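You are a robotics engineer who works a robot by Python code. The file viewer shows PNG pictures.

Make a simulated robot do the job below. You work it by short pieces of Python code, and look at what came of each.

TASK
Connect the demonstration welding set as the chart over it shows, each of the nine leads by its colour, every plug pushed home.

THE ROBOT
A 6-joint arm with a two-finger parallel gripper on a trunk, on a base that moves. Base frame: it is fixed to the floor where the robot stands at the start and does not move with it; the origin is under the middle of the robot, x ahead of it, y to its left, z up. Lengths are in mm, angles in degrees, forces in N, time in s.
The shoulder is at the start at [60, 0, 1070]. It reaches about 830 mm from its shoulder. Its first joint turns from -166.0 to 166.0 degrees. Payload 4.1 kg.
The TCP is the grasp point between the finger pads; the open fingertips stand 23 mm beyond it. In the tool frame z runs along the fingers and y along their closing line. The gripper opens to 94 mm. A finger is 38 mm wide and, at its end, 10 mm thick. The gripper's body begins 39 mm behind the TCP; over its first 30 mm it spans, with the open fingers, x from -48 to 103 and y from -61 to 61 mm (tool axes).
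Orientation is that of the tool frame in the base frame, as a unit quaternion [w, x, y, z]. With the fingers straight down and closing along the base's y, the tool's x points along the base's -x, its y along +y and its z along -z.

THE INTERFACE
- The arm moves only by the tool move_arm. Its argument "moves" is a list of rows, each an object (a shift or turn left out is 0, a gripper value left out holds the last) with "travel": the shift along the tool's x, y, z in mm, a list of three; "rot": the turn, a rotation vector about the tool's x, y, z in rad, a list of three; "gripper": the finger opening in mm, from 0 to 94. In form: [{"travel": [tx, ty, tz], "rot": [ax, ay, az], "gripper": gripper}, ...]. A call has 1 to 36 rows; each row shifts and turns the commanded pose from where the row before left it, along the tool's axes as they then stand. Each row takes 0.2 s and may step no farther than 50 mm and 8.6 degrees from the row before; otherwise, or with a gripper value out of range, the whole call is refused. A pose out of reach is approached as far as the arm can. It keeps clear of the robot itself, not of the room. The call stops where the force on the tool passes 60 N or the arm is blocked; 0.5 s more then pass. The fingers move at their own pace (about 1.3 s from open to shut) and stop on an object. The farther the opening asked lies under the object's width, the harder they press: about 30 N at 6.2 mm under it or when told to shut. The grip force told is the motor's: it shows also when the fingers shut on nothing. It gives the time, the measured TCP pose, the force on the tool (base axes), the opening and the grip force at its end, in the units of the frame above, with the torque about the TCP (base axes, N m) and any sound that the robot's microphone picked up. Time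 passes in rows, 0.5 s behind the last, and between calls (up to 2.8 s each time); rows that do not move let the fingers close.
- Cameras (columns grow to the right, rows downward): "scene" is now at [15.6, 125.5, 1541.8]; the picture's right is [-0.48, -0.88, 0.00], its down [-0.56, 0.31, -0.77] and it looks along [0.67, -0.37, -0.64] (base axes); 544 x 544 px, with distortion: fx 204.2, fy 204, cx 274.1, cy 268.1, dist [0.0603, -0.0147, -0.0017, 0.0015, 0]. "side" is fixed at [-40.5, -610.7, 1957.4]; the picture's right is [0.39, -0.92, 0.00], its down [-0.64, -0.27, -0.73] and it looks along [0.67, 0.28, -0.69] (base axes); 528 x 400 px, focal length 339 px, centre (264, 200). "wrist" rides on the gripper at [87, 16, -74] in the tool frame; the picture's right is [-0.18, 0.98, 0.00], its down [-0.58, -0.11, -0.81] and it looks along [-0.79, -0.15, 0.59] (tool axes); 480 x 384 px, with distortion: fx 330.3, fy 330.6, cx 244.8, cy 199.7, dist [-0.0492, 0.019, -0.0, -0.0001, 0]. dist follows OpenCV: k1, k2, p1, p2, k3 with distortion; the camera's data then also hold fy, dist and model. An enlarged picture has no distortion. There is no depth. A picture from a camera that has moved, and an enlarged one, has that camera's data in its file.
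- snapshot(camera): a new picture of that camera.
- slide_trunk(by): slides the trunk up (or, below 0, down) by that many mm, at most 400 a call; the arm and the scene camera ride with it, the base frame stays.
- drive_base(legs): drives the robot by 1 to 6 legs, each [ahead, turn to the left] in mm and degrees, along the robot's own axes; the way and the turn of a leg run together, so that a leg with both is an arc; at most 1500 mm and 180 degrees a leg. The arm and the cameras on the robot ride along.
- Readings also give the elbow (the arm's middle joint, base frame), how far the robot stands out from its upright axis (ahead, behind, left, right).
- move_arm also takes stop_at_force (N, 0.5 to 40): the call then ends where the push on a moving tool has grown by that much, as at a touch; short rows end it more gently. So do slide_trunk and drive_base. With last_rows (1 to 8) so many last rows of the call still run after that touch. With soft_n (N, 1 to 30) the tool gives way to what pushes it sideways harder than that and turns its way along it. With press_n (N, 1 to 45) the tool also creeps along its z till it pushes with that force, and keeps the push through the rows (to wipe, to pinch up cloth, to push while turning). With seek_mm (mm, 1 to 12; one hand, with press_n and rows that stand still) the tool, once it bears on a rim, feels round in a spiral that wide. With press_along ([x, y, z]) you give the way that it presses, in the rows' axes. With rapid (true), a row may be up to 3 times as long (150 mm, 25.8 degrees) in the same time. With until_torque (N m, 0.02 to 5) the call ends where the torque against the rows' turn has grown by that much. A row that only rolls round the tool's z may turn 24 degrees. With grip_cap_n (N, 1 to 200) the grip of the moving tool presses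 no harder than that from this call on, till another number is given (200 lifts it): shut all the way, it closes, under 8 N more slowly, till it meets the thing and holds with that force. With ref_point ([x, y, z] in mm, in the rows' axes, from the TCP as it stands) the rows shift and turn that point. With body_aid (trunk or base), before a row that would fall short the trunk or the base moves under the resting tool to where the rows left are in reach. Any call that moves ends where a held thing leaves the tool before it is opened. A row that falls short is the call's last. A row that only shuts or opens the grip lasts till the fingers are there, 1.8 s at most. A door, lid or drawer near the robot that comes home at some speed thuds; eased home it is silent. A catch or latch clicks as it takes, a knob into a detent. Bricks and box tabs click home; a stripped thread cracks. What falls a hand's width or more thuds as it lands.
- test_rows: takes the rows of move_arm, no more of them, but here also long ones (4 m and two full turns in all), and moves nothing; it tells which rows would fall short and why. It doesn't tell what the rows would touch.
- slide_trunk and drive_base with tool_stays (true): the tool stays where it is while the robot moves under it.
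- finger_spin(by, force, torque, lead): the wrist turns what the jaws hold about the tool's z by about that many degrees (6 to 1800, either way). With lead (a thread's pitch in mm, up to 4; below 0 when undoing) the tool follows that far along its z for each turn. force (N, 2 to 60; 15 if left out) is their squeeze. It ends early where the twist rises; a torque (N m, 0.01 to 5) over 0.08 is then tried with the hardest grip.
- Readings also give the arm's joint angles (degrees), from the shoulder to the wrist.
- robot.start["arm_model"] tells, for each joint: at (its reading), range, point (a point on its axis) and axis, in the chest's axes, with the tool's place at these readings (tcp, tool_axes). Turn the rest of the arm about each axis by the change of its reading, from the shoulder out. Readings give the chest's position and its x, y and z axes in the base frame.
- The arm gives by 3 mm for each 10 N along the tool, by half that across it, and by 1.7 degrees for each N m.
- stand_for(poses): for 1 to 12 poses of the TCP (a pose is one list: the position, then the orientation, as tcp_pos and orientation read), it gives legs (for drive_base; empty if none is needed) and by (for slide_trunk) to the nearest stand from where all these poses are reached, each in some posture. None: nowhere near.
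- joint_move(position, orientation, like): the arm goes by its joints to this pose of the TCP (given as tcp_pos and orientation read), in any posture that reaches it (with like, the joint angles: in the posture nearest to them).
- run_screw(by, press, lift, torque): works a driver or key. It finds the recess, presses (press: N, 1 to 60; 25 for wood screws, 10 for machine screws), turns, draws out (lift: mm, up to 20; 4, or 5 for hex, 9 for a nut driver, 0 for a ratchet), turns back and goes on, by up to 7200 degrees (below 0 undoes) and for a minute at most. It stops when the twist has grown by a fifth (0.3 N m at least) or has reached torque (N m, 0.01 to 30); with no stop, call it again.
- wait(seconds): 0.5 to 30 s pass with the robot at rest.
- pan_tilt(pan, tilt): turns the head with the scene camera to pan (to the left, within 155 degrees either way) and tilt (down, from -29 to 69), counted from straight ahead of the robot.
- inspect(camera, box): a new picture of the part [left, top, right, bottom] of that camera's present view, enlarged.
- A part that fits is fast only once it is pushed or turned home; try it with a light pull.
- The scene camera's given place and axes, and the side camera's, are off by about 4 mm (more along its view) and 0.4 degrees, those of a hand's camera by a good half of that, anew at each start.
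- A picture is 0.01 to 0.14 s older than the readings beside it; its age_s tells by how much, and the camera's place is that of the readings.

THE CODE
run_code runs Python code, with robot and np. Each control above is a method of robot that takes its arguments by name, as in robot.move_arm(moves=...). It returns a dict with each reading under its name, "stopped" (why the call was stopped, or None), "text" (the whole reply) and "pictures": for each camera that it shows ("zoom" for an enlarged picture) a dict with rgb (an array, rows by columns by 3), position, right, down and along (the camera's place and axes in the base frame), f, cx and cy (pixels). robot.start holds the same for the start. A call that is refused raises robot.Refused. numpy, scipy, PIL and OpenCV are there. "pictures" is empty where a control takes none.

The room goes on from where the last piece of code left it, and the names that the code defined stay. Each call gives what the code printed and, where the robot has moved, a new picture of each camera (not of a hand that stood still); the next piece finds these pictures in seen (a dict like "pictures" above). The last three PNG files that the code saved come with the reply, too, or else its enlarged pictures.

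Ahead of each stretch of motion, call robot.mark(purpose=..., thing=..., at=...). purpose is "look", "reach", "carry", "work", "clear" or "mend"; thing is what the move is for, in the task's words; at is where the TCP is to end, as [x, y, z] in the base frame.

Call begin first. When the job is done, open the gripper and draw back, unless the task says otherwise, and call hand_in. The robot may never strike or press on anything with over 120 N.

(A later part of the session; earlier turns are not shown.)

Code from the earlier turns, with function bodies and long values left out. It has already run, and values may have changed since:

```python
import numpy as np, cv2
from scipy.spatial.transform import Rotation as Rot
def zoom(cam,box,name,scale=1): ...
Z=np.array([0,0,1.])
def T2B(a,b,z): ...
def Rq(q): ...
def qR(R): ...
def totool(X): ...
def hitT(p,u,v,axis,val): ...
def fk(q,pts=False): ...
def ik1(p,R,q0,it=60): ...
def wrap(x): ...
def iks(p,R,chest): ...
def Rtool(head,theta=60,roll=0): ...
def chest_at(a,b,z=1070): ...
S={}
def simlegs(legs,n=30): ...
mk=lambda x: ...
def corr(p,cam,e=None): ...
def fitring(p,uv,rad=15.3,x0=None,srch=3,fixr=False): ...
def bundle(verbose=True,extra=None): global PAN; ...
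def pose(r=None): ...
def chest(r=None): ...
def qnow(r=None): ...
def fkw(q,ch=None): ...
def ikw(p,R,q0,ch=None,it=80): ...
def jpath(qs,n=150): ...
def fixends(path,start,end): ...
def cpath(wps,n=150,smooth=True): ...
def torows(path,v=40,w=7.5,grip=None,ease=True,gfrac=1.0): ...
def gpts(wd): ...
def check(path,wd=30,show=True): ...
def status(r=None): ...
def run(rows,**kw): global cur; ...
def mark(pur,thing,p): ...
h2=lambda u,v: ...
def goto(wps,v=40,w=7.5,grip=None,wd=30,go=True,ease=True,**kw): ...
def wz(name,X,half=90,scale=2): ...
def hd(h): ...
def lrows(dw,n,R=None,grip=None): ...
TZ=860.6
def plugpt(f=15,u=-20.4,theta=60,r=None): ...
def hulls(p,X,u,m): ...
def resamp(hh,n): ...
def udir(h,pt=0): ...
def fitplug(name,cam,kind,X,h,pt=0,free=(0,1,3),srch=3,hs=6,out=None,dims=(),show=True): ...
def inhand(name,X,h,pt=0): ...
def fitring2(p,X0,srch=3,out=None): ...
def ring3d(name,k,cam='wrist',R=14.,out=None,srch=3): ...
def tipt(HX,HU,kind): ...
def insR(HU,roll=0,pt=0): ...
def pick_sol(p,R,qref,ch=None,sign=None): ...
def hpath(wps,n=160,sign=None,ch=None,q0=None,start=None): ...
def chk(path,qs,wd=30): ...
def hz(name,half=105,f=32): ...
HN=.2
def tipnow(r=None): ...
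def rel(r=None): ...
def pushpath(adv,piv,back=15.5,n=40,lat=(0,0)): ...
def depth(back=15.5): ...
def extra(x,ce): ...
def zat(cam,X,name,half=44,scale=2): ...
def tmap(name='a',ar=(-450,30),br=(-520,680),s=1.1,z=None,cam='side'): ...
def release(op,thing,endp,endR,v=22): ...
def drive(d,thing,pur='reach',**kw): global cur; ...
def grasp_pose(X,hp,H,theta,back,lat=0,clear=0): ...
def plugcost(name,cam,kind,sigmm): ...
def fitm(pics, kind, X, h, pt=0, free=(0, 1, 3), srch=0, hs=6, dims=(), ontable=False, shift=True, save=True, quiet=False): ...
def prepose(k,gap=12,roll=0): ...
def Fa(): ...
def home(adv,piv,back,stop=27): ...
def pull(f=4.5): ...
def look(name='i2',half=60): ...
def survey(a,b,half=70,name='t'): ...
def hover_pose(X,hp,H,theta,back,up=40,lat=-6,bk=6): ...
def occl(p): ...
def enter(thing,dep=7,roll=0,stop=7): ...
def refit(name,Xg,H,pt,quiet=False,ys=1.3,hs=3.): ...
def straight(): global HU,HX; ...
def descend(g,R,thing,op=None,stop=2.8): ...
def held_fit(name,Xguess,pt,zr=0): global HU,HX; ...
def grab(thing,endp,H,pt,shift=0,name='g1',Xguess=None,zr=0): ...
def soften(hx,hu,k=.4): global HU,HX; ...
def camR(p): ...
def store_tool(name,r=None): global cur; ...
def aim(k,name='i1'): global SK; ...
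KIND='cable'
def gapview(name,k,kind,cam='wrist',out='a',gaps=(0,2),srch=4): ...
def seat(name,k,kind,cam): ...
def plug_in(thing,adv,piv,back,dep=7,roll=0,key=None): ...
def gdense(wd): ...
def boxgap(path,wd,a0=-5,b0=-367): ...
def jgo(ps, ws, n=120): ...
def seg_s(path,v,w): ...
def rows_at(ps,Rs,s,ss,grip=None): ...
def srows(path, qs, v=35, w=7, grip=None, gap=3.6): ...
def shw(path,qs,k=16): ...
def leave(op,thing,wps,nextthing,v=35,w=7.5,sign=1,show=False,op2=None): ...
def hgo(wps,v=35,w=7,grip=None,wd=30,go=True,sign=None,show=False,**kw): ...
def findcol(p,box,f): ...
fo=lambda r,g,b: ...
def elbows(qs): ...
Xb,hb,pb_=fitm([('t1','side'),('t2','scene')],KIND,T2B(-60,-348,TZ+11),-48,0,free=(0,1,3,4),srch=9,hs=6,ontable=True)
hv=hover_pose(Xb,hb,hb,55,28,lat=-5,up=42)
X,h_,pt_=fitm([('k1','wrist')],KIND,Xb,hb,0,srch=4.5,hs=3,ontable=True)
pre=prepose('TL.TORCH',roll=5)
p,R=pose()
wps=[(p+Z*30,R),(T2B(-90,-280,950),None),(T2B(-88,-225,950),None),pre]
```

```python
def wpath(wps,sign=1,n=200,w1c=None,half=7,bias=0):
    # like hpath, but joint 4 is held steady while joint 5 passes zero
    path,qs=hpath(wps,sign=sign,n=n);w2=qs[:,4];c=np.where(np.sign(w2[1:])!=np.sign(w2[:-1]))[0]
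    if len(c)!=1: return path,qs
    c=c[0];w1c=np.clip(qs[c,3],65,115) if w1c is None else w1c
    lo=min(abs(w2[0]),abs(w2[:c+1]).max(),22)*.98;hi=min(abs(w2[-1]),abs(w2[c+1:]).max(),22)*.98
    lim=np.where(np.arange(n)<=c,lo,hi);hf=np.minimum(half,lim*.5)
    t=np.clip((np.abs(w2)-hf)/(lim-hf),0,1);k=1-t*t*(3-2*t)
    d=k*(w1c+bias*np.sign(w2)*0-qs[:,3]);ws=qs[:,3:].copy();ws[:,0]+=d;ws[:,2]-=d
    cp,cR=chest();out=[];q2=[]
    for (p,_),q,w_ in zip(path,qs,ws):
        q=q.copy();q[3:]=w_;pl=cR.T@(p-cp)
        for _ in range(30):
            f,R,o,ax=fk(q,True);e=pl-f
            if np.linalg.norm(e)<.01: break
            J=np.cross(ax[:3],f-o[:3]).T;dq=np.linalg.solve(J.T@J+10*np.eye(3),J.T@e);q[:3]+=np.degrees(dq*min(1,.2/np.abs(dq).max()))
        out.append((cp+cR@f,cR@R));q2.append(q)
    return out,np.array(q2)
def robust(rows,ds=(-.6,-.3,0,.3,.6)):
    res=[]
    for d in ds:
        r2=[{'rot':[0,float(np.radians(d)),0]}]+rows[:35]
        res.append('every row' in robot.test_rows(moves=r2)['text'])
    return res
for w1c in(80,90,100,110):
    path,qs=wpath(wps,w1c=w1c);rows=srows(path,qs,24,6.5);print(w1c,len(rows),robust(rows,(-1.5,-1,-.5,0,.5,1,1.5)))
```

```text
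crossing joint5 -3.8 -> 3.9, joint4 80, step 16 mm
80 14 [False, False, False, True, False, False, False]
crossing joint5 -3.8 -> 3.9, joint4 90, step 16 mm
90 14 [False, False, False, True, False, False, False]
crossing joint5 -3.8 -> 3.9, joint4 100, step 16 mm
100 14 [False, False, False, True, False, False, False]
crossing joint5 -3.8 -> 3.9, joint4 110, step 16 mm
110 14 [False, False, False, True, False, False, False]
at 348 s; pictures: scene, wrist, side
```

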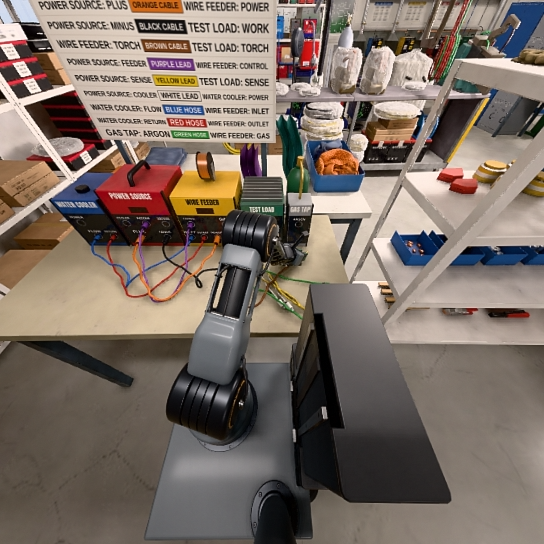

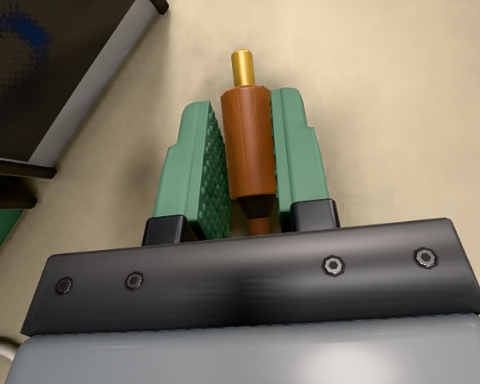

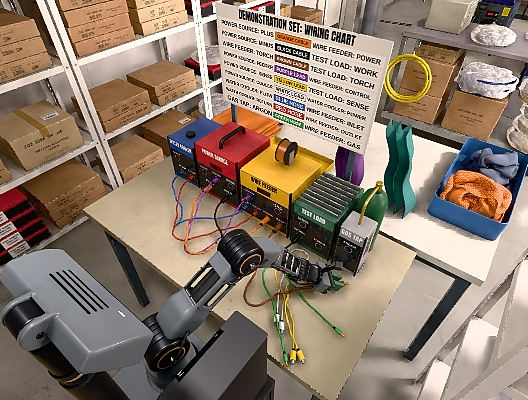

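```python
ds=np.round(np.arange(-.6,.61,.1),1)
for w1c in(90,):
  for gap,w in((3.9,6.5),(2,4),(1,3)):
    path,qs=wpath(wps,w1c=w1c);rows=srows(path,qs,24,w,gap=gap);print(w1c,gap,len(rows),''.join('o' if x else '.' for x in robust(rows,ds)))
```

```text
crossing joint5 -3.8 -> 3.9, joint4 90, step 16 mm
90 3.9 14 ..oooooooo...
crossing joint5 -2.3 -> 2.2, joint4 90, step 9 mm
90 2 18 ....oooooo...
crossing joint5 -1.1 -> 1.4, joint4 90, step 5 mm
90 1 24 ...oooooooo..
at 348 s; pictures: scene, wrist, side
```

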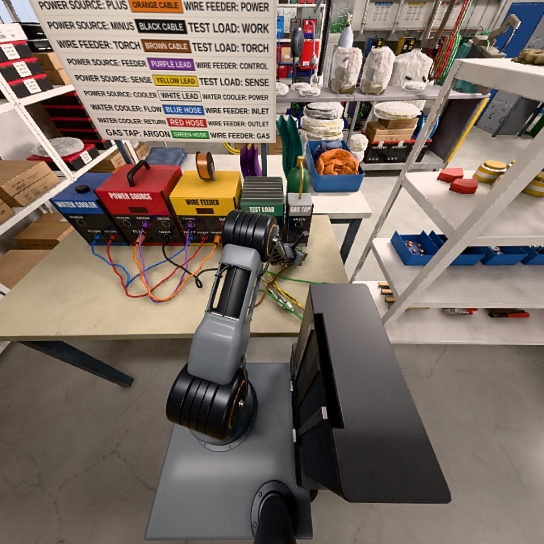

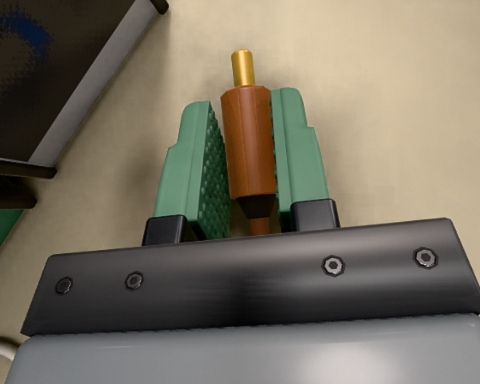

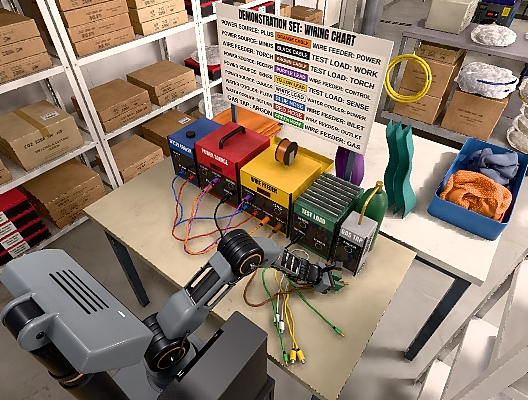

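```python
def withoff(rows,d):
    r=[dict(x) for x in rows];Rd=Rot.from_rotvec([0,np.radians(d),0])
    r[0]['rot']=[float(x) for x in (Rot.from_rotvec(r[0]['rot'])*Rd).as_rotvec()]
    for x in r[1:]:
        x['travel']=[float(v) for v in Rd.inv().apply(x['travel'])];x['rot']=[float(v) for v in Rd.inv().apply(x['rot'])]
    r[-1]['rot']=[float(x) for x in (Rot.from_rotvec(r[-1]['rot'])*Rd.inv()).as_rotvec()]
    return r
def centre(rows,qs):
    if np.all(np.sign(qs[:,4])==np.sign(qs[0,4])): return rows
    ds=np.round(np.arange(-1.5,1.51,.15),2);ok=np.array(['every row' in robot.test_rows(moves=withoff(rows,d)[:36])['text'] for d in ds])
    print(''.join('o' if x else '.' for x in ok))
    if not ok.any(): return rows
    return withoff(rows,float(np.median(ds[ok])))
def hgo(wps,v=35,w=7,grip=None,wd=30,go=True,sign=1,show=False,w1c=None,**kw):
    path,qs=wpath(wps,sign=sign,w1c=w1c);m=chk(path,qs,wd);rows=centre(srows(path,qs,v,w,grip),qs)
    if show: shw(path,qs,20)
    t=robot.test_rows(moves=rows[:36])['text']
    if 'every row' not in t: print(len(rows),t);raise RuntimeError('reach')
    if go:
        assert m[:2].min()>0 and m[2:].min()>-3
        return run(rows,**kw)
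    print(len(rows),'rows ok')
def leave(op,thing,wps,nextthing,v=35,w=7.5,sign=1,show=False,op2=None,go=True,w1c=None):
    p,R=pose();up=(p-hd(HN)*18+Z*24,R)
    path,qs=wpath([up]+wps,sign=sign,w1c=w1c);m=chk(path,qs,max(op,op2 or 0));assert m[1]>5 and m[2:].min()>5
    if show: shw(path,qs,20)
    rows=centre(srows(path,qs,v,w),qs);t=robot.test_rows(moves=rows[:36])['text'];assert 'every row' in t,t
    if op2:
        for r_ in rows[4:]: r_['gripper']=float(op2)
    if not go: print(len(rows),'ok');return
    mark('clear',thing,up[0]);run([{'gripper':float(op)}])
    mark('reach',nextthing,wps[-1][0]);return run(rows)
mark('carry','brown cable, second plug',pre[0])
hgo(wps,v=24,w=6.5,wd=21,w1c=95)
if np.linalg.norm(pose()[0]-pre[0])<7: hx,hu=aim('TL.TORCH')
```

```text
panel gap f/b, table gap f/b [35.4 48.3 -0.1 19.3] limit margin 25.8 j1 max 107 end q [105.8  38.3 106.4 138.2  23.9  34.1]
crossing joint5 -3.8 -> 3.9, joint4 95, step 16 mm
........ooooo........
t 350.7 stop: None | tcp [ -72.8 -199.3  935.5] head -0.4 theta 54.8 roll 5.1 | F(a,b,z) [-0.2  0.6 -0.6] w 20.7 gf 30.2 q [105.5  38.2 106.9 139.8  23.7  33. ] chest z 1069.3
   >> joints allow a turn about the tool's z of: [140.0, -200.0]
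i1 TL.TORCH on plane [  -5.6 -202.1  923.3] r 13.36 hw 1.25 score 84 by size [  -3.3 -201.4  919.5]
i1 [6.05, 0.2, 38.46] [0.574, -0.013, 0.819] corner ahead of barrel -5.2 score 3.93
tip moved in hand [-0.1 -0.3 -0.2] tip rel [-15.7   2.    0.5]
at 351 s; pictures: scene, wrist, side, i1.png
```

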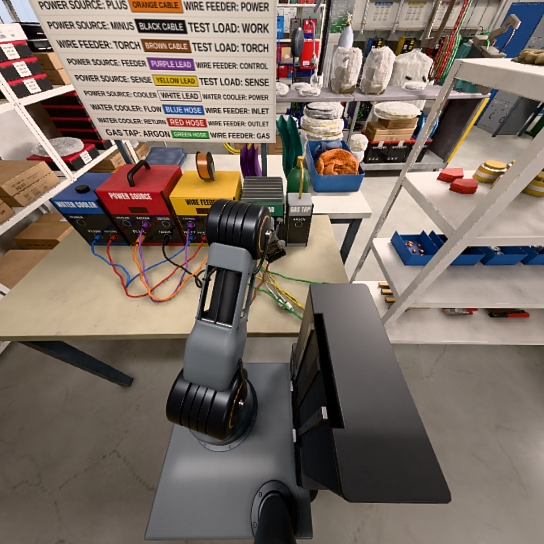

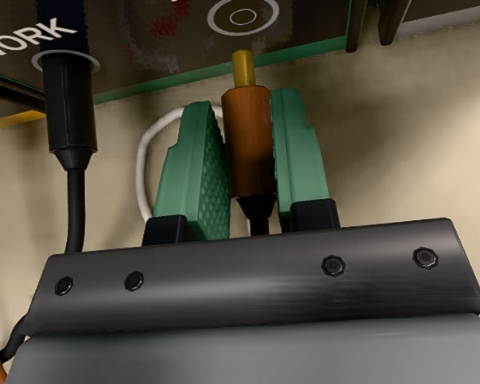

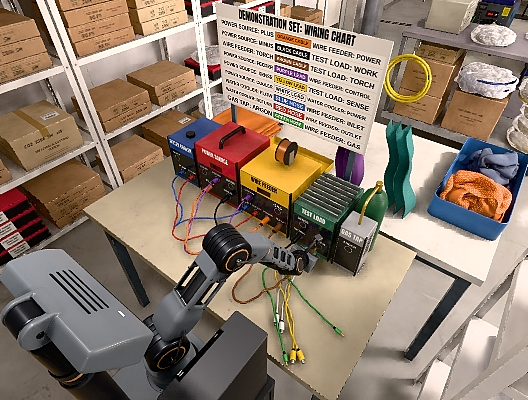

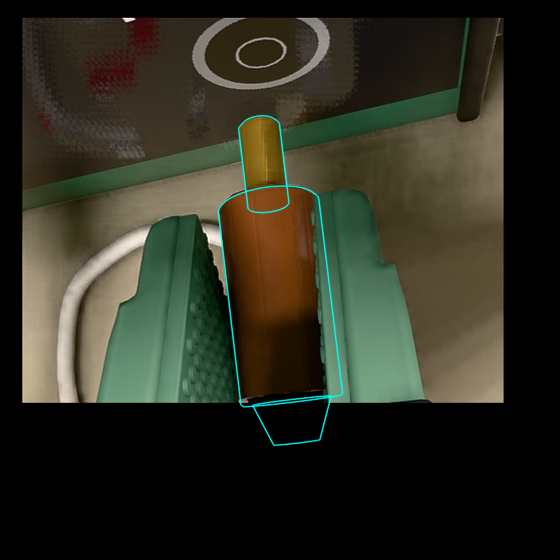

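```python
soften(hx,hu)
plug_in('brown cable, second plug',22.5,0,30,dep=9,roll=5,key='TL.TORCH')
_=tmap(br=(-520,200),s=1.9)
```

```text
t 353.0 stop: None | tcp [ -49.6 -201.3  936.2] head -0.2 theta 55.0 roll 5.0 | F(a,b,z) [-4.  -0.5  1.3] w 20.7 gf 30.2 q [105.2  41.1 101.1 135.4  21.6  37.8] chest z 1069.3
   >> joints allow a turn about the tool's z of: [130.0, -210.0]
tip rel [ 6.5  1.4 -0.2]
t 355.5 stop: None | tcp [ -38.3 -203.1  935. ] head -0.0 theta 53.6 roll 5.3 | F(a,b,z) [-28.4  -0.2   4. ] w 20.7 gf 30.2 q [104.8  43.1  96.9 128.6  18.9  45.2] chest z 1068.6
   >> joints allow a turn about the tool's z of: [130.0, -210.0]
   >> heard: snap
depth [17.3 -0.3 -1.5] [0.22, 0.48, 0.1]
t 356.6 stop: None | tcp [ -38.6 -202.8  934.7] head -0.1 theta 54.8 roll 5.0 | F(a,b,z) [ 3.9 -1.3 -2. ] w 20.8 gf 30.0 q [104.8  42.5  98.4 133.4  20.4  40.2] chest z 1069.8
   >> mean force: [3.7, -3.25, -1.89]
   >> joints allow a turn about the tool's z of: [130.0, -210.0]
[-2.7  3. ]
at 357 s; pictures: scene, wrist, side, i2.png, a.png
```

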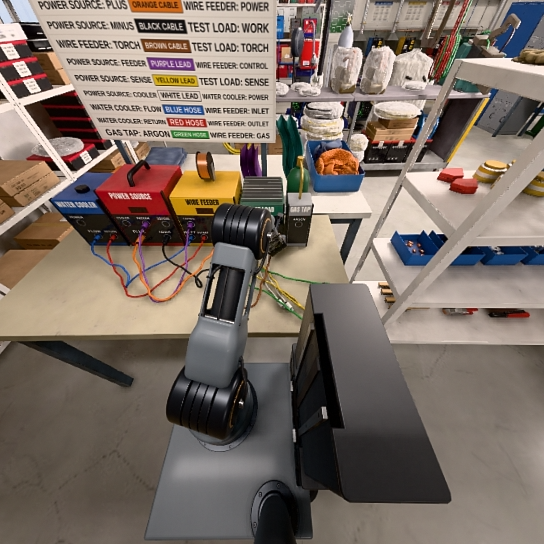

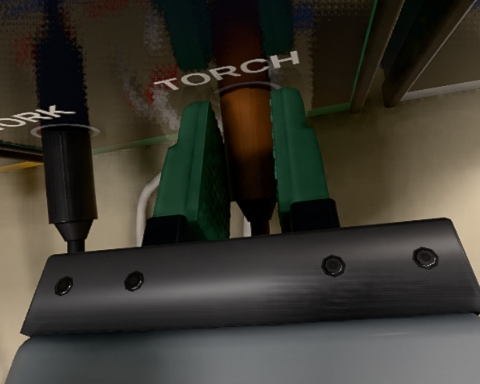

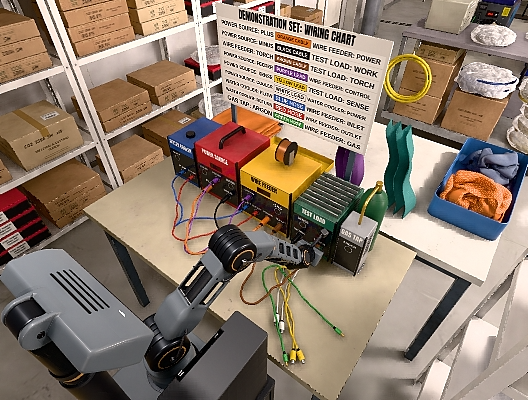

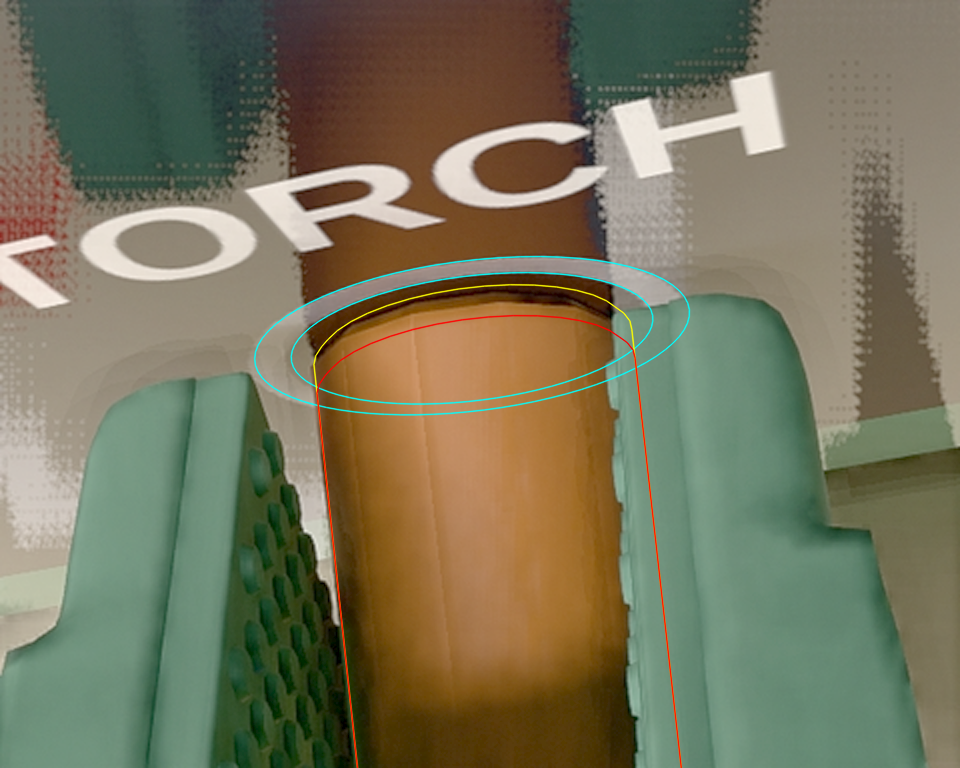

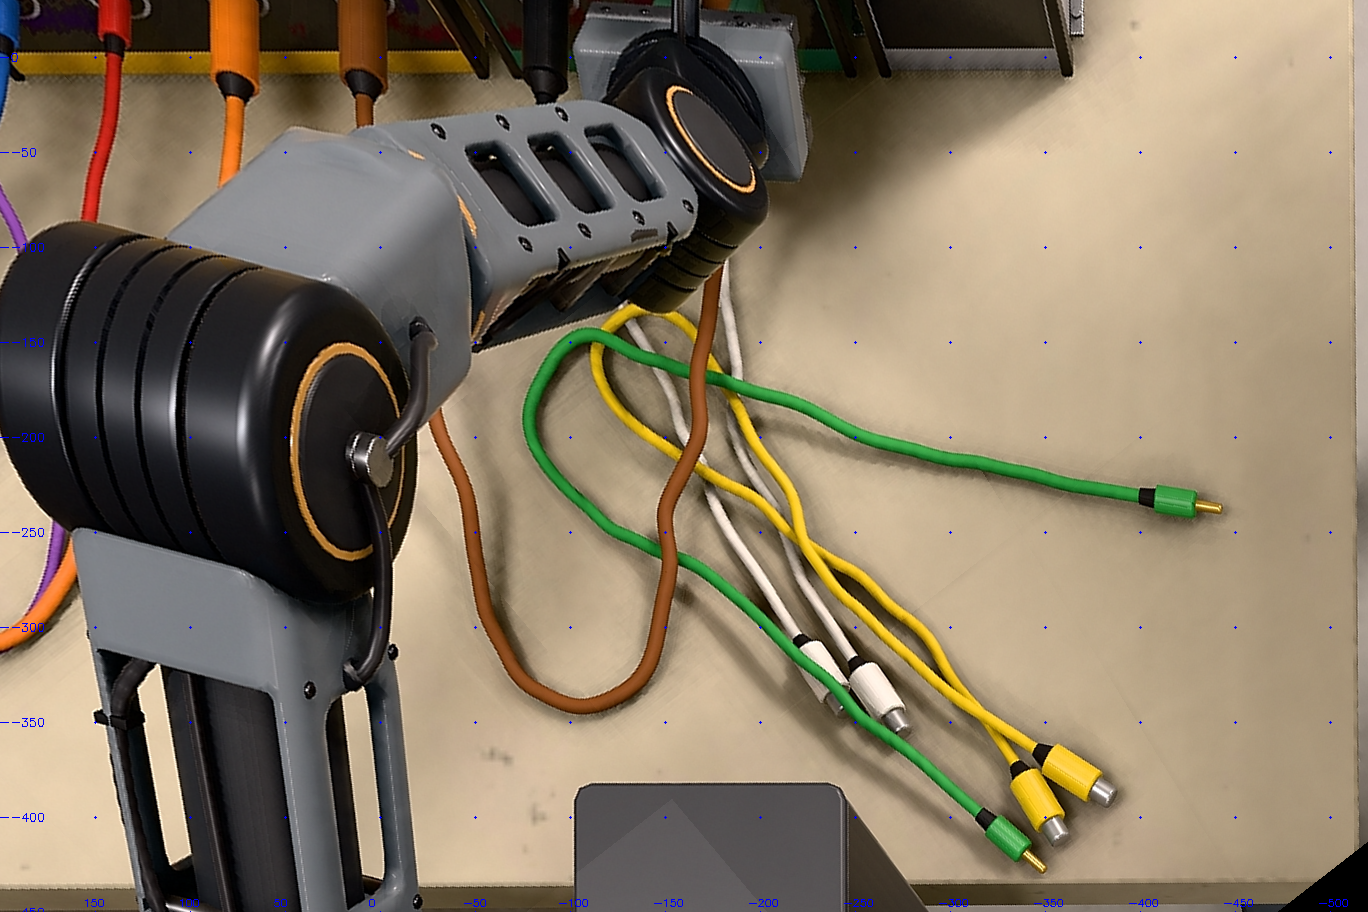

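```python
KIND='hose'
survey(-235,-415,60)
Xb,hb,pb_=fitm([('t1','side')],KIND,T2B(-236,-429,TZ+7),-97,0,free=(0,1,3),srch=4.5,hs=6,ontable=True)
print(iks(*grasp_pose(Xb,hb,hb,58,15.3),chest()))
HU_=np.array([np.cos(np.radians(58)),0,np.sin(np.radians(58))]);HX_=np.array([3,0.3,28.])
for roll in(0,-5,-10):
    Ri=insR(HU_,roll);pp=T2B(*S['WF.GAS'])-hd(HN)*12-Ri@tipt(HX_,HU_,'hose');print(roll,iks(pp,Ri,chest()),iks(pp+hd(0)*26,Ri@Rot.from_rotvec([0,np.radians(14),0]).as_matrix(),chest()))
```

```text
t1 barrel front [-235.6 -428.6  867.6] head -99.4 pitch 0.0 score 4.93 {} []
[array([110.9,  48.7,  99.3, -80.4,  57.5, -38. ]), array([110.9,  48.7,  99.3,  99.6, -57.5, 142. ])]
0 [array([  78.5,   31. ,  106.4, -146.1,   17.8,  -26.4]), array([ 78.5,  31. , 106.4,  33.9, -17.8, 153.6])] [array([  78.7,   36.9,  104.7, -160.8,   34.8,  -12.4]), array([ 78.7,  36.9, 104.7,  19.2, -34.8, 167.6])]
-5 [array([  77.4,   31.3,  106. , -136.3,   19.6,  -39.4]), array([ 77.4,  31.3, 106. ,  43.7, -19.6, 140.6])] [array([  78. ,   37.1,  104.4, -157. ,   35.3,  -20.1]), array([ 78. ,  37.1, 104.4,  23. , -35.3, 159.9])]
-10 [array([  76.2,   31.8,  105.5, -128.7,   22. ,  -50.2]), array([ 76.2,  31.8, 105.5,  51.3, -22. , 129.8])] [array([  77.3,   37.4,  104.1, -153.5,   36.1,  -27.5]), array([ 77.3,  37.4, 104.1,  26.5, -36.1, 152.5])]
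at 357 s; pictures: survey_t.png, fit_t1.png
```

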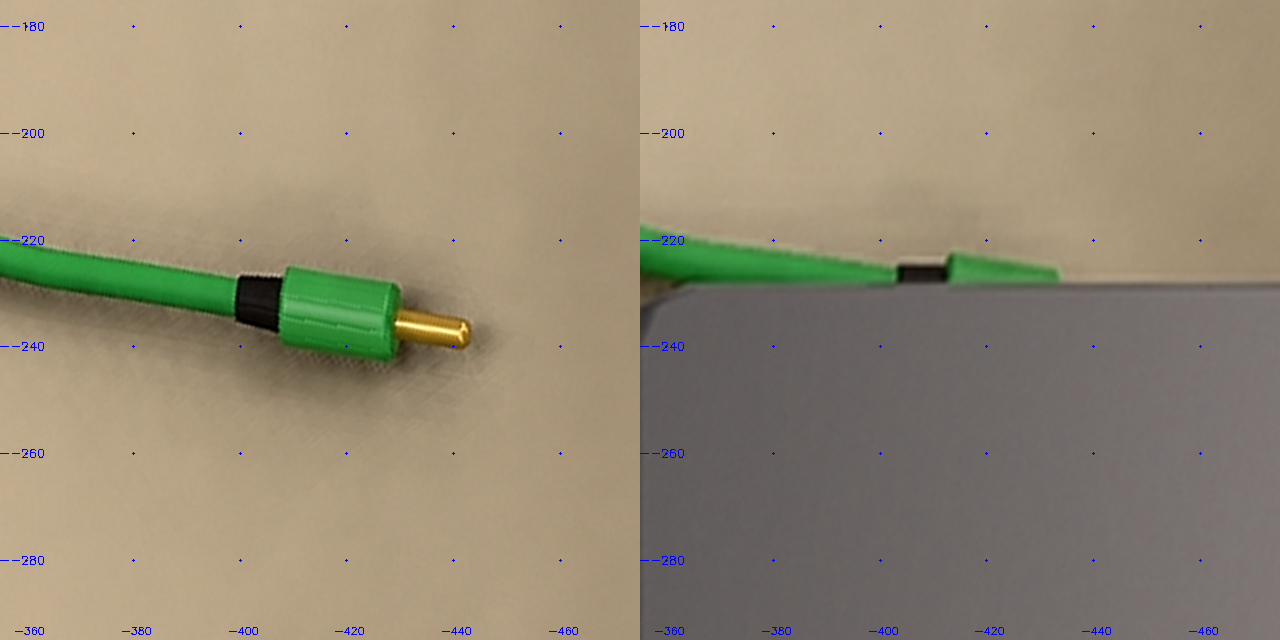

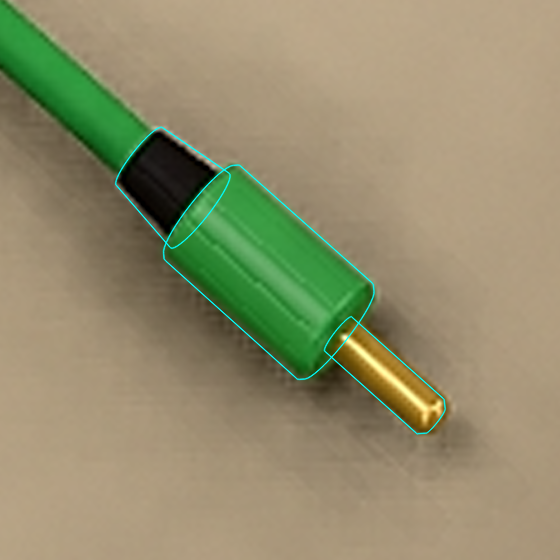

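```python
hv=hover_pose(Xb,hb,hb,58,15.3,lat=-5,up=38)
wps=[(T2B(-115,-240,1000),None),(T2B(-195,-350,985),None),hv]
leave(33,'brown cable, second plug',wps,'green hose, first plug',op2=22,show=True)
wz('k1',Xb-hd(hb)*5,80)
X,h_,pt_=fitm([('k1','wrist')],KIND,Xb,hb,0,srch=4.5,hs=3,ontable=True)
```

```text
panel gap f/b, table gap f/b [ 1.6 22.2 37.4 52.5] limit margin 30.6 j1 max 114 end q [110.3  42.6 102.2 102.  -58.4 138.4]
[[ -37.1 -202.4  935.    -0.    54.8  104.8   42.5   98.3  133.4   20.4   40.2]
 [ -57.4 -203.2  961.3   -0.2   54.8  105.5   36.6  103.5  130.7   20.2   42.7]
 [ -81.8 -215.6  983.8   -2.9   53.9  107.2   30.9  108.2  127.5   18.7   47.3]
 [-107.2 -233.9  998.8   -8.    51.5  109.2   25.9  111.9  121.9   15.2   55.8]
 [-130.  -254.6  999.5  -15.6   47.6  110.8   23.3  114.1  115.9    9.9   66.2]
 [-150.6 -282.2  997.2  -26.1   44.2  112.2   21.9  115.   115.     2.7   73. ]
 [-169.8 -312.6  993.2  -38.6   41.2  113.3   21.9  114.5  115.    -6.3   80.5]
 [-187.9 -340.6  987.6  -52.8   39.7  113.6   23.3  113.   112.9  -17.    91.7]
 [-205.2 -362.5  977.7  -68.1   41.6  112.8   26.4  110.9  108.9  -29.5  106.3]
 [-221.3 -381.5  954.6  -84.3   47.5  111.5   33.2  107.4  105.4  -43.6  122. ]
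 [-235.5 -397.2  926.3  -99.4   58.   110.3   42.6  102.2  102.   -58.4  138.4]]
crossing joint5 2.7 -> -2.9, joint4 115, step 24 mm
........oooo.........
t 357.8 stop: None | tcp [ -38.5 -203.   934.7] head 0.1 theta 54.8 roll 5.1 | F(a,b,z) [0.1 1.2 0.2] w 32.6 gf 0.0 q [104.9  42.6  98.2 132.9  20.4  40.6] chest z 1069.8
   >> mean force: [0.25, -0.2, -0.5]
   >> joints allow a turn about the tool's z of: [130.0, -210.0]
t 362.1 stop: None | tcp [-237.6 -398.   927.2] head -99.2 theta 58.2 roll 0.0 | F(a,b,z) [ 0.8  0.  -0.8] w 21.4 gf 0.0 q [110.4  42.6 102.5 101.4 -58.3 138.7] chest z 1070.0
   >> joints allow a turn about the tool's z of: [30.0, -310.0]
k1 barrel front [-234.1 -433.3  867.6] head -98.8 pitch 0.0 score 5.16 {} []
at 362 s; pictures: scene, wrist, side, fit_k1.png
```

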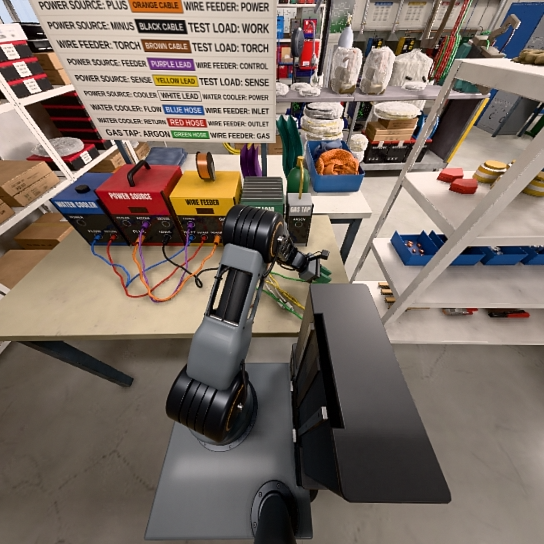

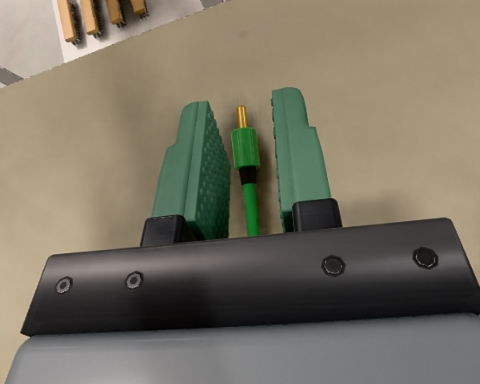

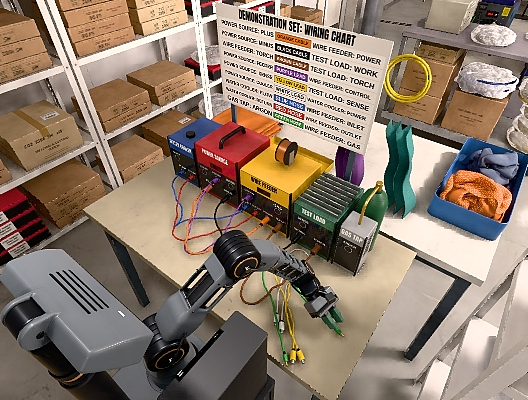

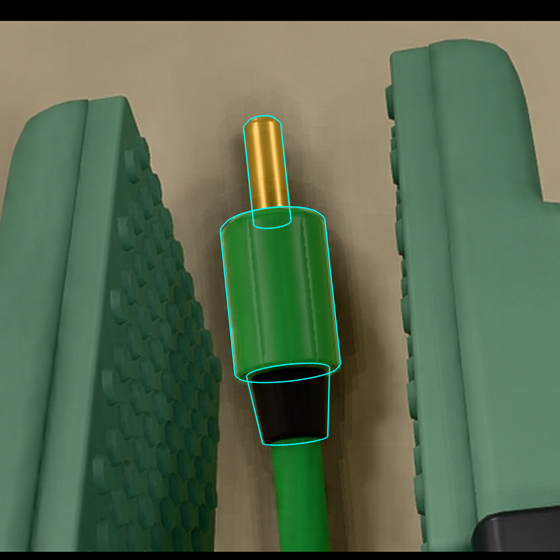

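```python
g,Rg=grasp_pose(X,h_,h_,58,15.3,0)
if descend(g,Rg,'green hose, first plug'):
    grab('green hose, first plug',T2B(-33,0.2,1005),h_,0,Xguess=X)
    straight()
```

```text
t 365.3 stop: stopped in row 14: the force on the tool changed by as much as was asked; the commanded pose now lies on the row's line, as far along as the tool got | tcp [-230.7 -408.5  888.5] head -98.6 theta 58.2 roll 0.0 | F(a,b,z) [-0.6  0.6  0.7] w 21.7 gf 0.1 q [111.3  49.   98.8  98.6 -57.1 141.7] chest z 1070.0
   >> joints allow a turn about the tool's z of: [30.0, -310.0]
   >> stopped in row 14: the force on the tool changed by as much as was asked; the commanded pose now lies on the row's line, as far along as the tool got
above aim by 0.2
t 366.3 stop: None | tcp [-230.7 -408.5  888.5] head -98.6 theta 58.2 roll 0.0 | F(a,b,z) [0.5 0.8 0.2] w 12.4 gf 29.8 q [111.3  49.   98.8  98.6 -57.1 141.7] chest z 1070.0
   >> mean force: [-0.14, -0.12, 0.87]
   >> joints allow a turn about the tool's z of: [30.0, -310.0]
g1 [-4.47, 0.18, 32.03] [0.527, -0.008, 0.85] corner ahead of barrel 4.7 score 4.06
at 366 s; pictures: scene, wrist, side, g1.png
```

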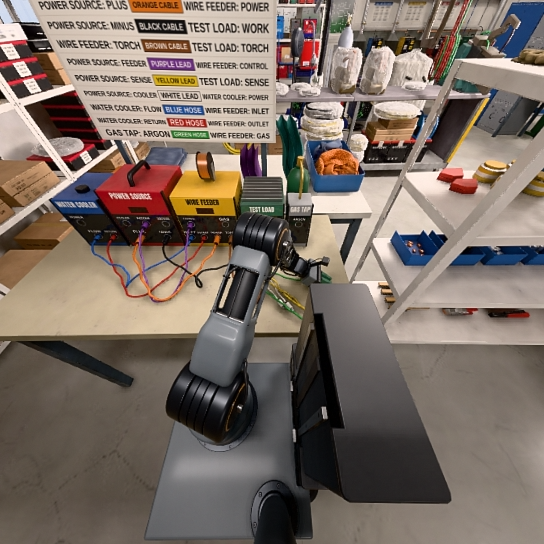

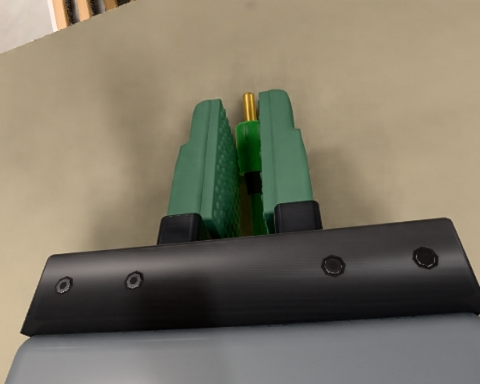

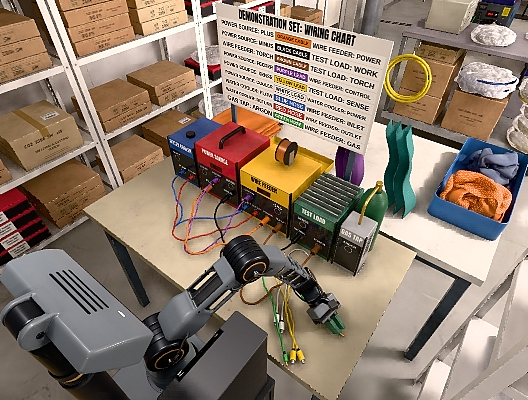

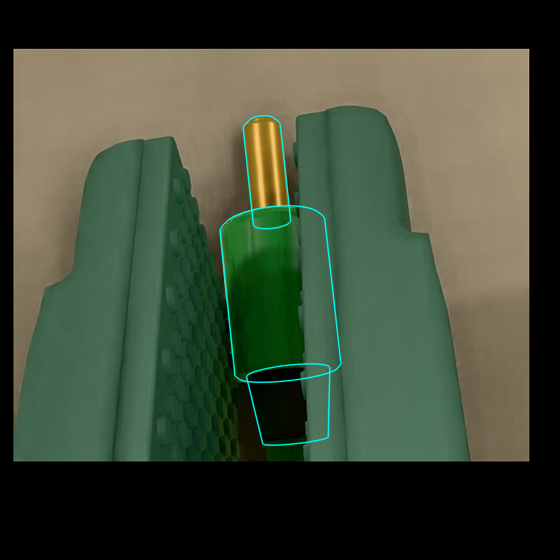

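```python
pre=prepose('WF.GAS',roll=-8);p,R=pose()
wps=[(p+Z*35,R),(T2B(-195,-345,1040),None),(T2B(-140,-190,1115),None),(T2B(-100,-45,1070),None),pre]
mark('carry','green hose, first plug',pre[0])
hgo(wps,v=28,w=6.5,wd=13,show=True)
if np.linalg.norm(pose()[0]-pre[0])<7: hx,hu=aim('WF.GAS')
```

```text
panel gap f/b, table gap f/b [21.3 48.6  0.1 14.9] limit margin 30.3 j1 max 111 end q [ 76.6  30.9 105.2  50.6 -20.5 131.7]
[[-230.6 -408.5  889.   -98.6   58.2  111.3   48.9   98.9   98.7  -57.1  141.7]
 [-228.5 -405.1  947.7  -97.8   58.7  110.9   40.5  101.7  100.8  -57.7  137. ]
 [-212.1 -377.2 1002.8  -92.7   59.9  107.3   32.3  104.9  100.3  -57.   135.7]
 [-192.6 -339.9 1044.8  -85.6   61.2  102.8   26.   107.3   99.1  -55.6  134.6]
 [-174.3 -293.8 1079.1  -76.6   62.8   97.5   20.5  109.7   96.8  -53.4  133.7]
 [-155.4 -238.4 1105.9  -65.4   64.7   91.6   16.1  111.8   93.3  -50.3  133. ]
 [-137.8 -182.8 1114.8  -53.2   66.    86.1   14.3  113.3   88.4  -46.3  132.5]
 [-124.4 -123.2 1104.   -39.9   66.    81.    14.7  115.    81.9  -41.3  132.1]
 [-109.8  -66.4 1082.   -26.    64.7   77.1   17.3  114.9   73.4  -35.3  131.9]
 [ -86.7  -25.6 1053.   -12.9   62.5   76.    22.7  111.7   62.8  -28.2  131.7]
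 [ -57.3    3.2 1009.3    0.2   58.6   76.6   30.9  105.2   50.6  -20.5  131.7]]
t 371.8 stop: None | tcp [ -58.4    1.9 1010. ] head 0.4 theta 58.3 roll -7.7 | F(a,b,z) [-0.5  0.5 -0.3] w 12.4 gf 29.4 q [ 76.8  30.8 105.1  50.8 -19.8 131.4] chest z 1070.0
   >> joints allow a turn about the tool's z of: [40.0, -300.0]
i1 WF.GAS on plane [ -6.4  -1.6 994.3] r 13.17 hw 1.15 score 76 by size [ -3.4  -1.7 988.4]
i1 [-4.6, 0.3, 31.91] [0.527, -0.0, 0.85] corner ahead of barrel 4.8 score 3.46
tip moved in hand [-0.1  0.  -0.1] tip rel [-13.    0.3   1.2]
at 372 s; pictures: scene, wrist, side, i1.png
```

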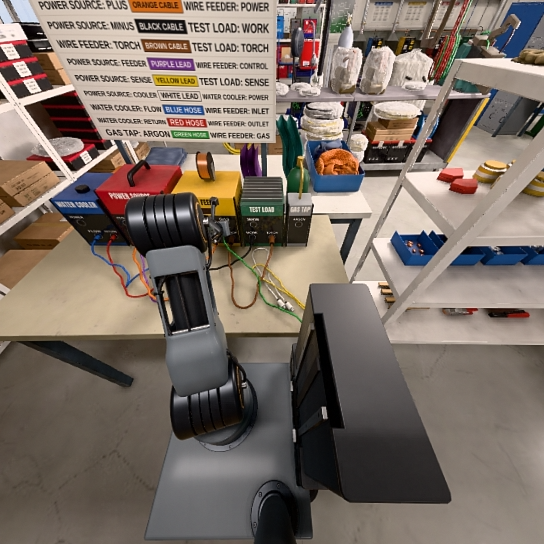

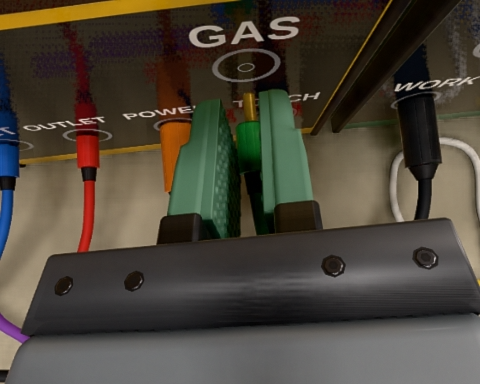

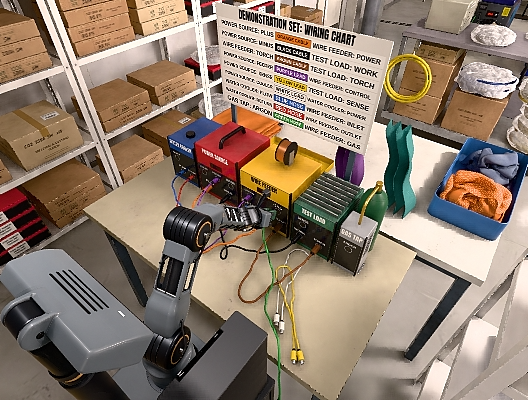

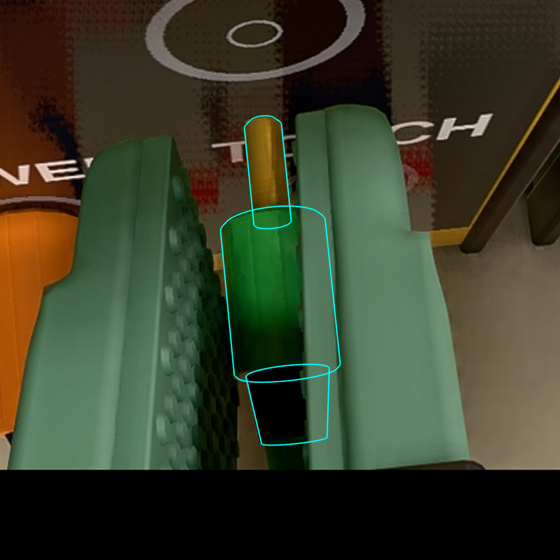

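```python
_=tmap(ar=(-520,30),br=(-520,200),s=1.7)
_=zoom('side',[225,260,345,400],'z',2);_=zoom('scene',[205,230,335,360],'z2',2)
```

```text
at 378 s; pictures: a.png, z.png, z2.png
```

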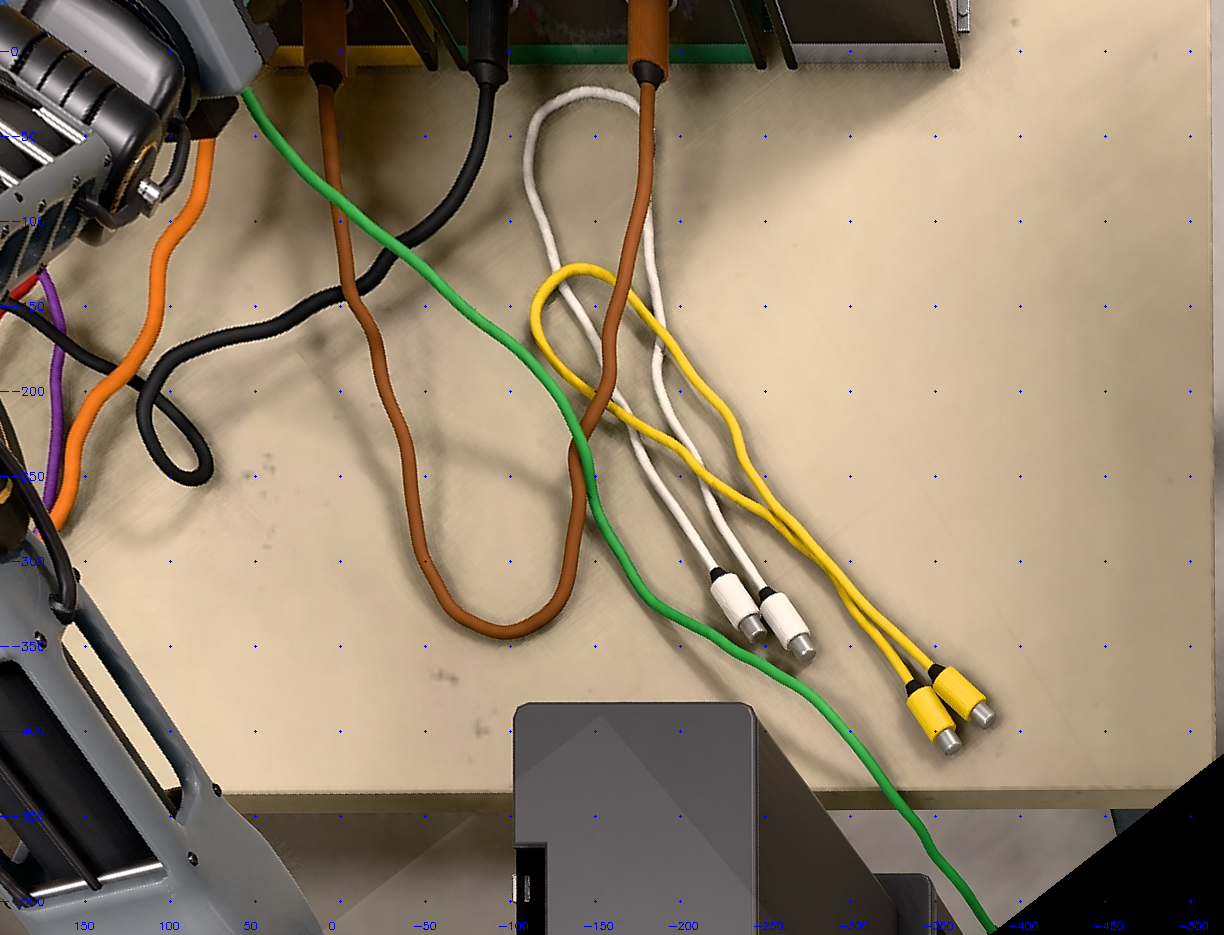

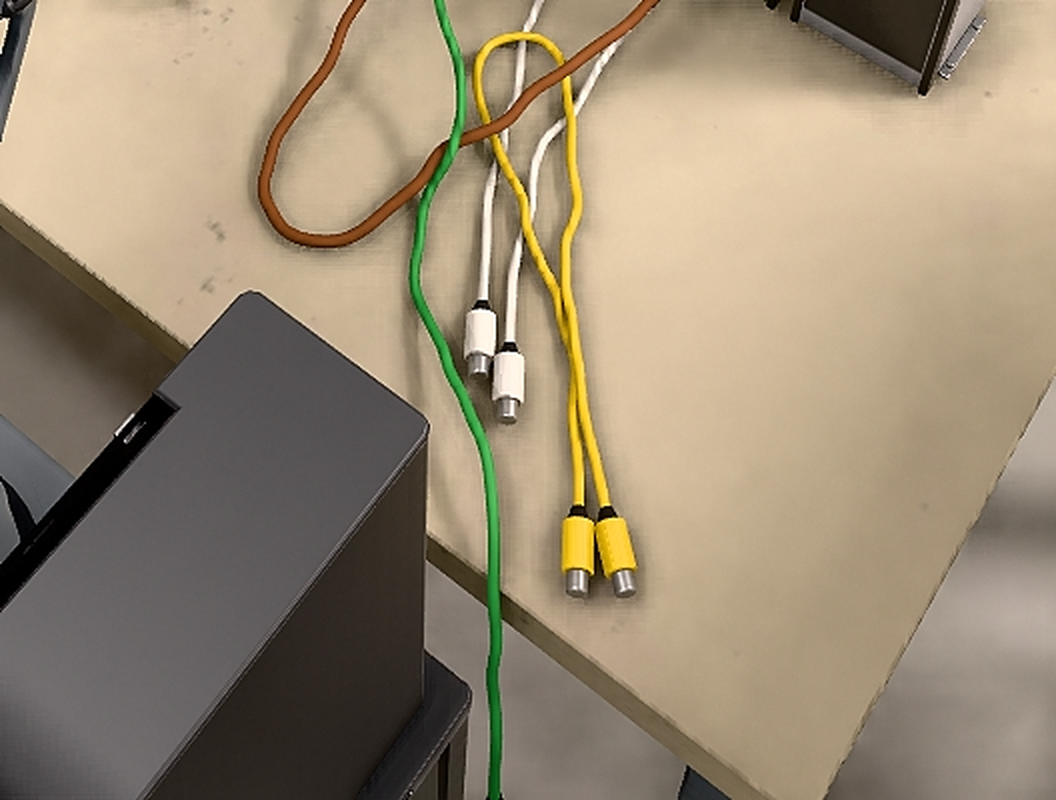

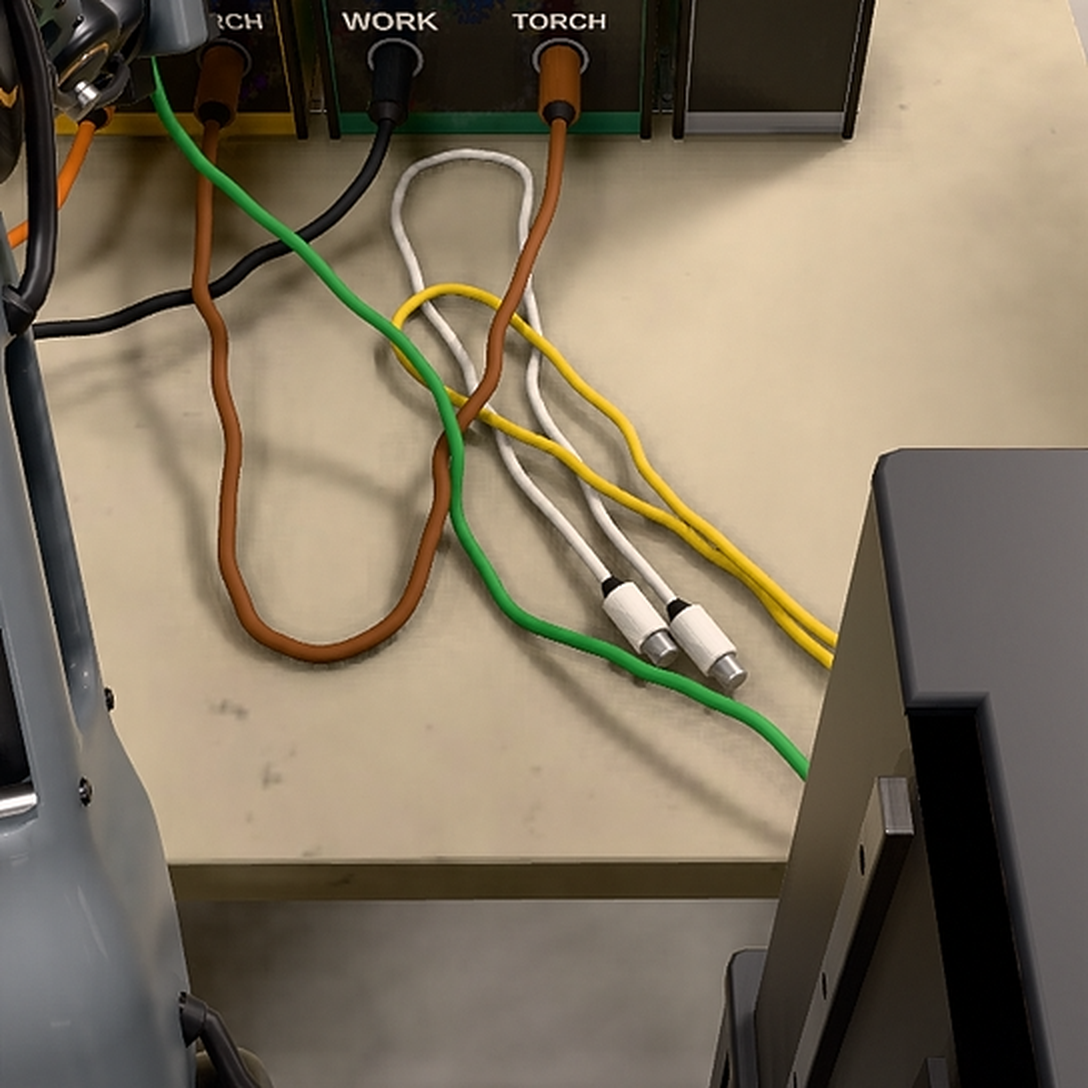

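```python
p,R=pose()
wps=[(T2B(-100,-12,1065),None),(T2B(-170,-170,1300),Rtool(-35,88)),(T2B(-195,-365,1510),Rtool(-52,116))]
path,qs=wpath(wps);chk(path,qs,13);shw(path,qs,20)
top=(T2B(-180,-385,1610),Rtool(-52,126));print(iks(*top,chest()))
rows=srows(path,qs,30,6.5);print(len(rows),robot.test_rows(moves=rows)['text'])
path2,qs2=hpath([top],sign=1,start=path[-1],q0=qs[-1]);rows2=torows(path2,4,3);print(len(rows2),robot.test_rows(moves=rows+torows(path2,30,7))['text'])
```

```text
panel gap f/b, table gap f/b [ 19.3  46.1 119.5 134.1] limit margin 26.0 j1 max 113 end q [113.    2.2  85.2  47.6 -36.5 124.9]
[[ -55.3    1.5 1010.4    0.2   58.3   76.8   31.   104.7   51.5  -19.8  130.7]
 [ -96.9  -10.9 1060.1   -5.3   62.7   75.    20.3  114.    58.6  -26.3  126.5]
 [-123.8  -29.2 1111.9  -11.1   68.2   74.3   11.6  118.9   63.7  -32.   123. ]
 [-142.   -62.3 1165.4  -18.1   74.1   75.9    4.3  120.9   67.1  -36.6  120.3]
 [-154.6 -103.8 1219.1  -25.5   79.9   79.3   -1.1  120.3   69.2  -39.9  118.5]
 [-164.5 -147.4 1271.8  -32.1   85.3   83.7   -4.8  117.7   70.1  -41.7  117.6]
 [-174.4 -187.6 1322.2  -37.    90.2   88.5   -7.1  113.9   69.9  -41.9  117.5]
 [-182.8 -229.2 1371.4  -41.3   95.9   93.8   -7.5  109.    67.3  -41.7  118.2]
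 [-189.1 -273.2 1419.5  -45.2  102.4   99.9   -6.1  102.7   62.4  -40.9  119.7]
 [-193.2 -319.4 1466.4  -48.8  109.3  106.5   -2.7   94.8   55.5  -39.2  121.9]
 [-195.  -365.  1510.   -52.   116.   113.     2.2   85.2   47.6  -36.5  124.9]]
[array([ 115.8,   14.1,   57.2, -132.1,   29.1,  -60.4]), array([115.8,  14.1,  57.2,  47.9, -29.1, 119.6])]
24 every row is in reach
28 every row is in reach
at 378 s; pictures: scene, wrist, side
```

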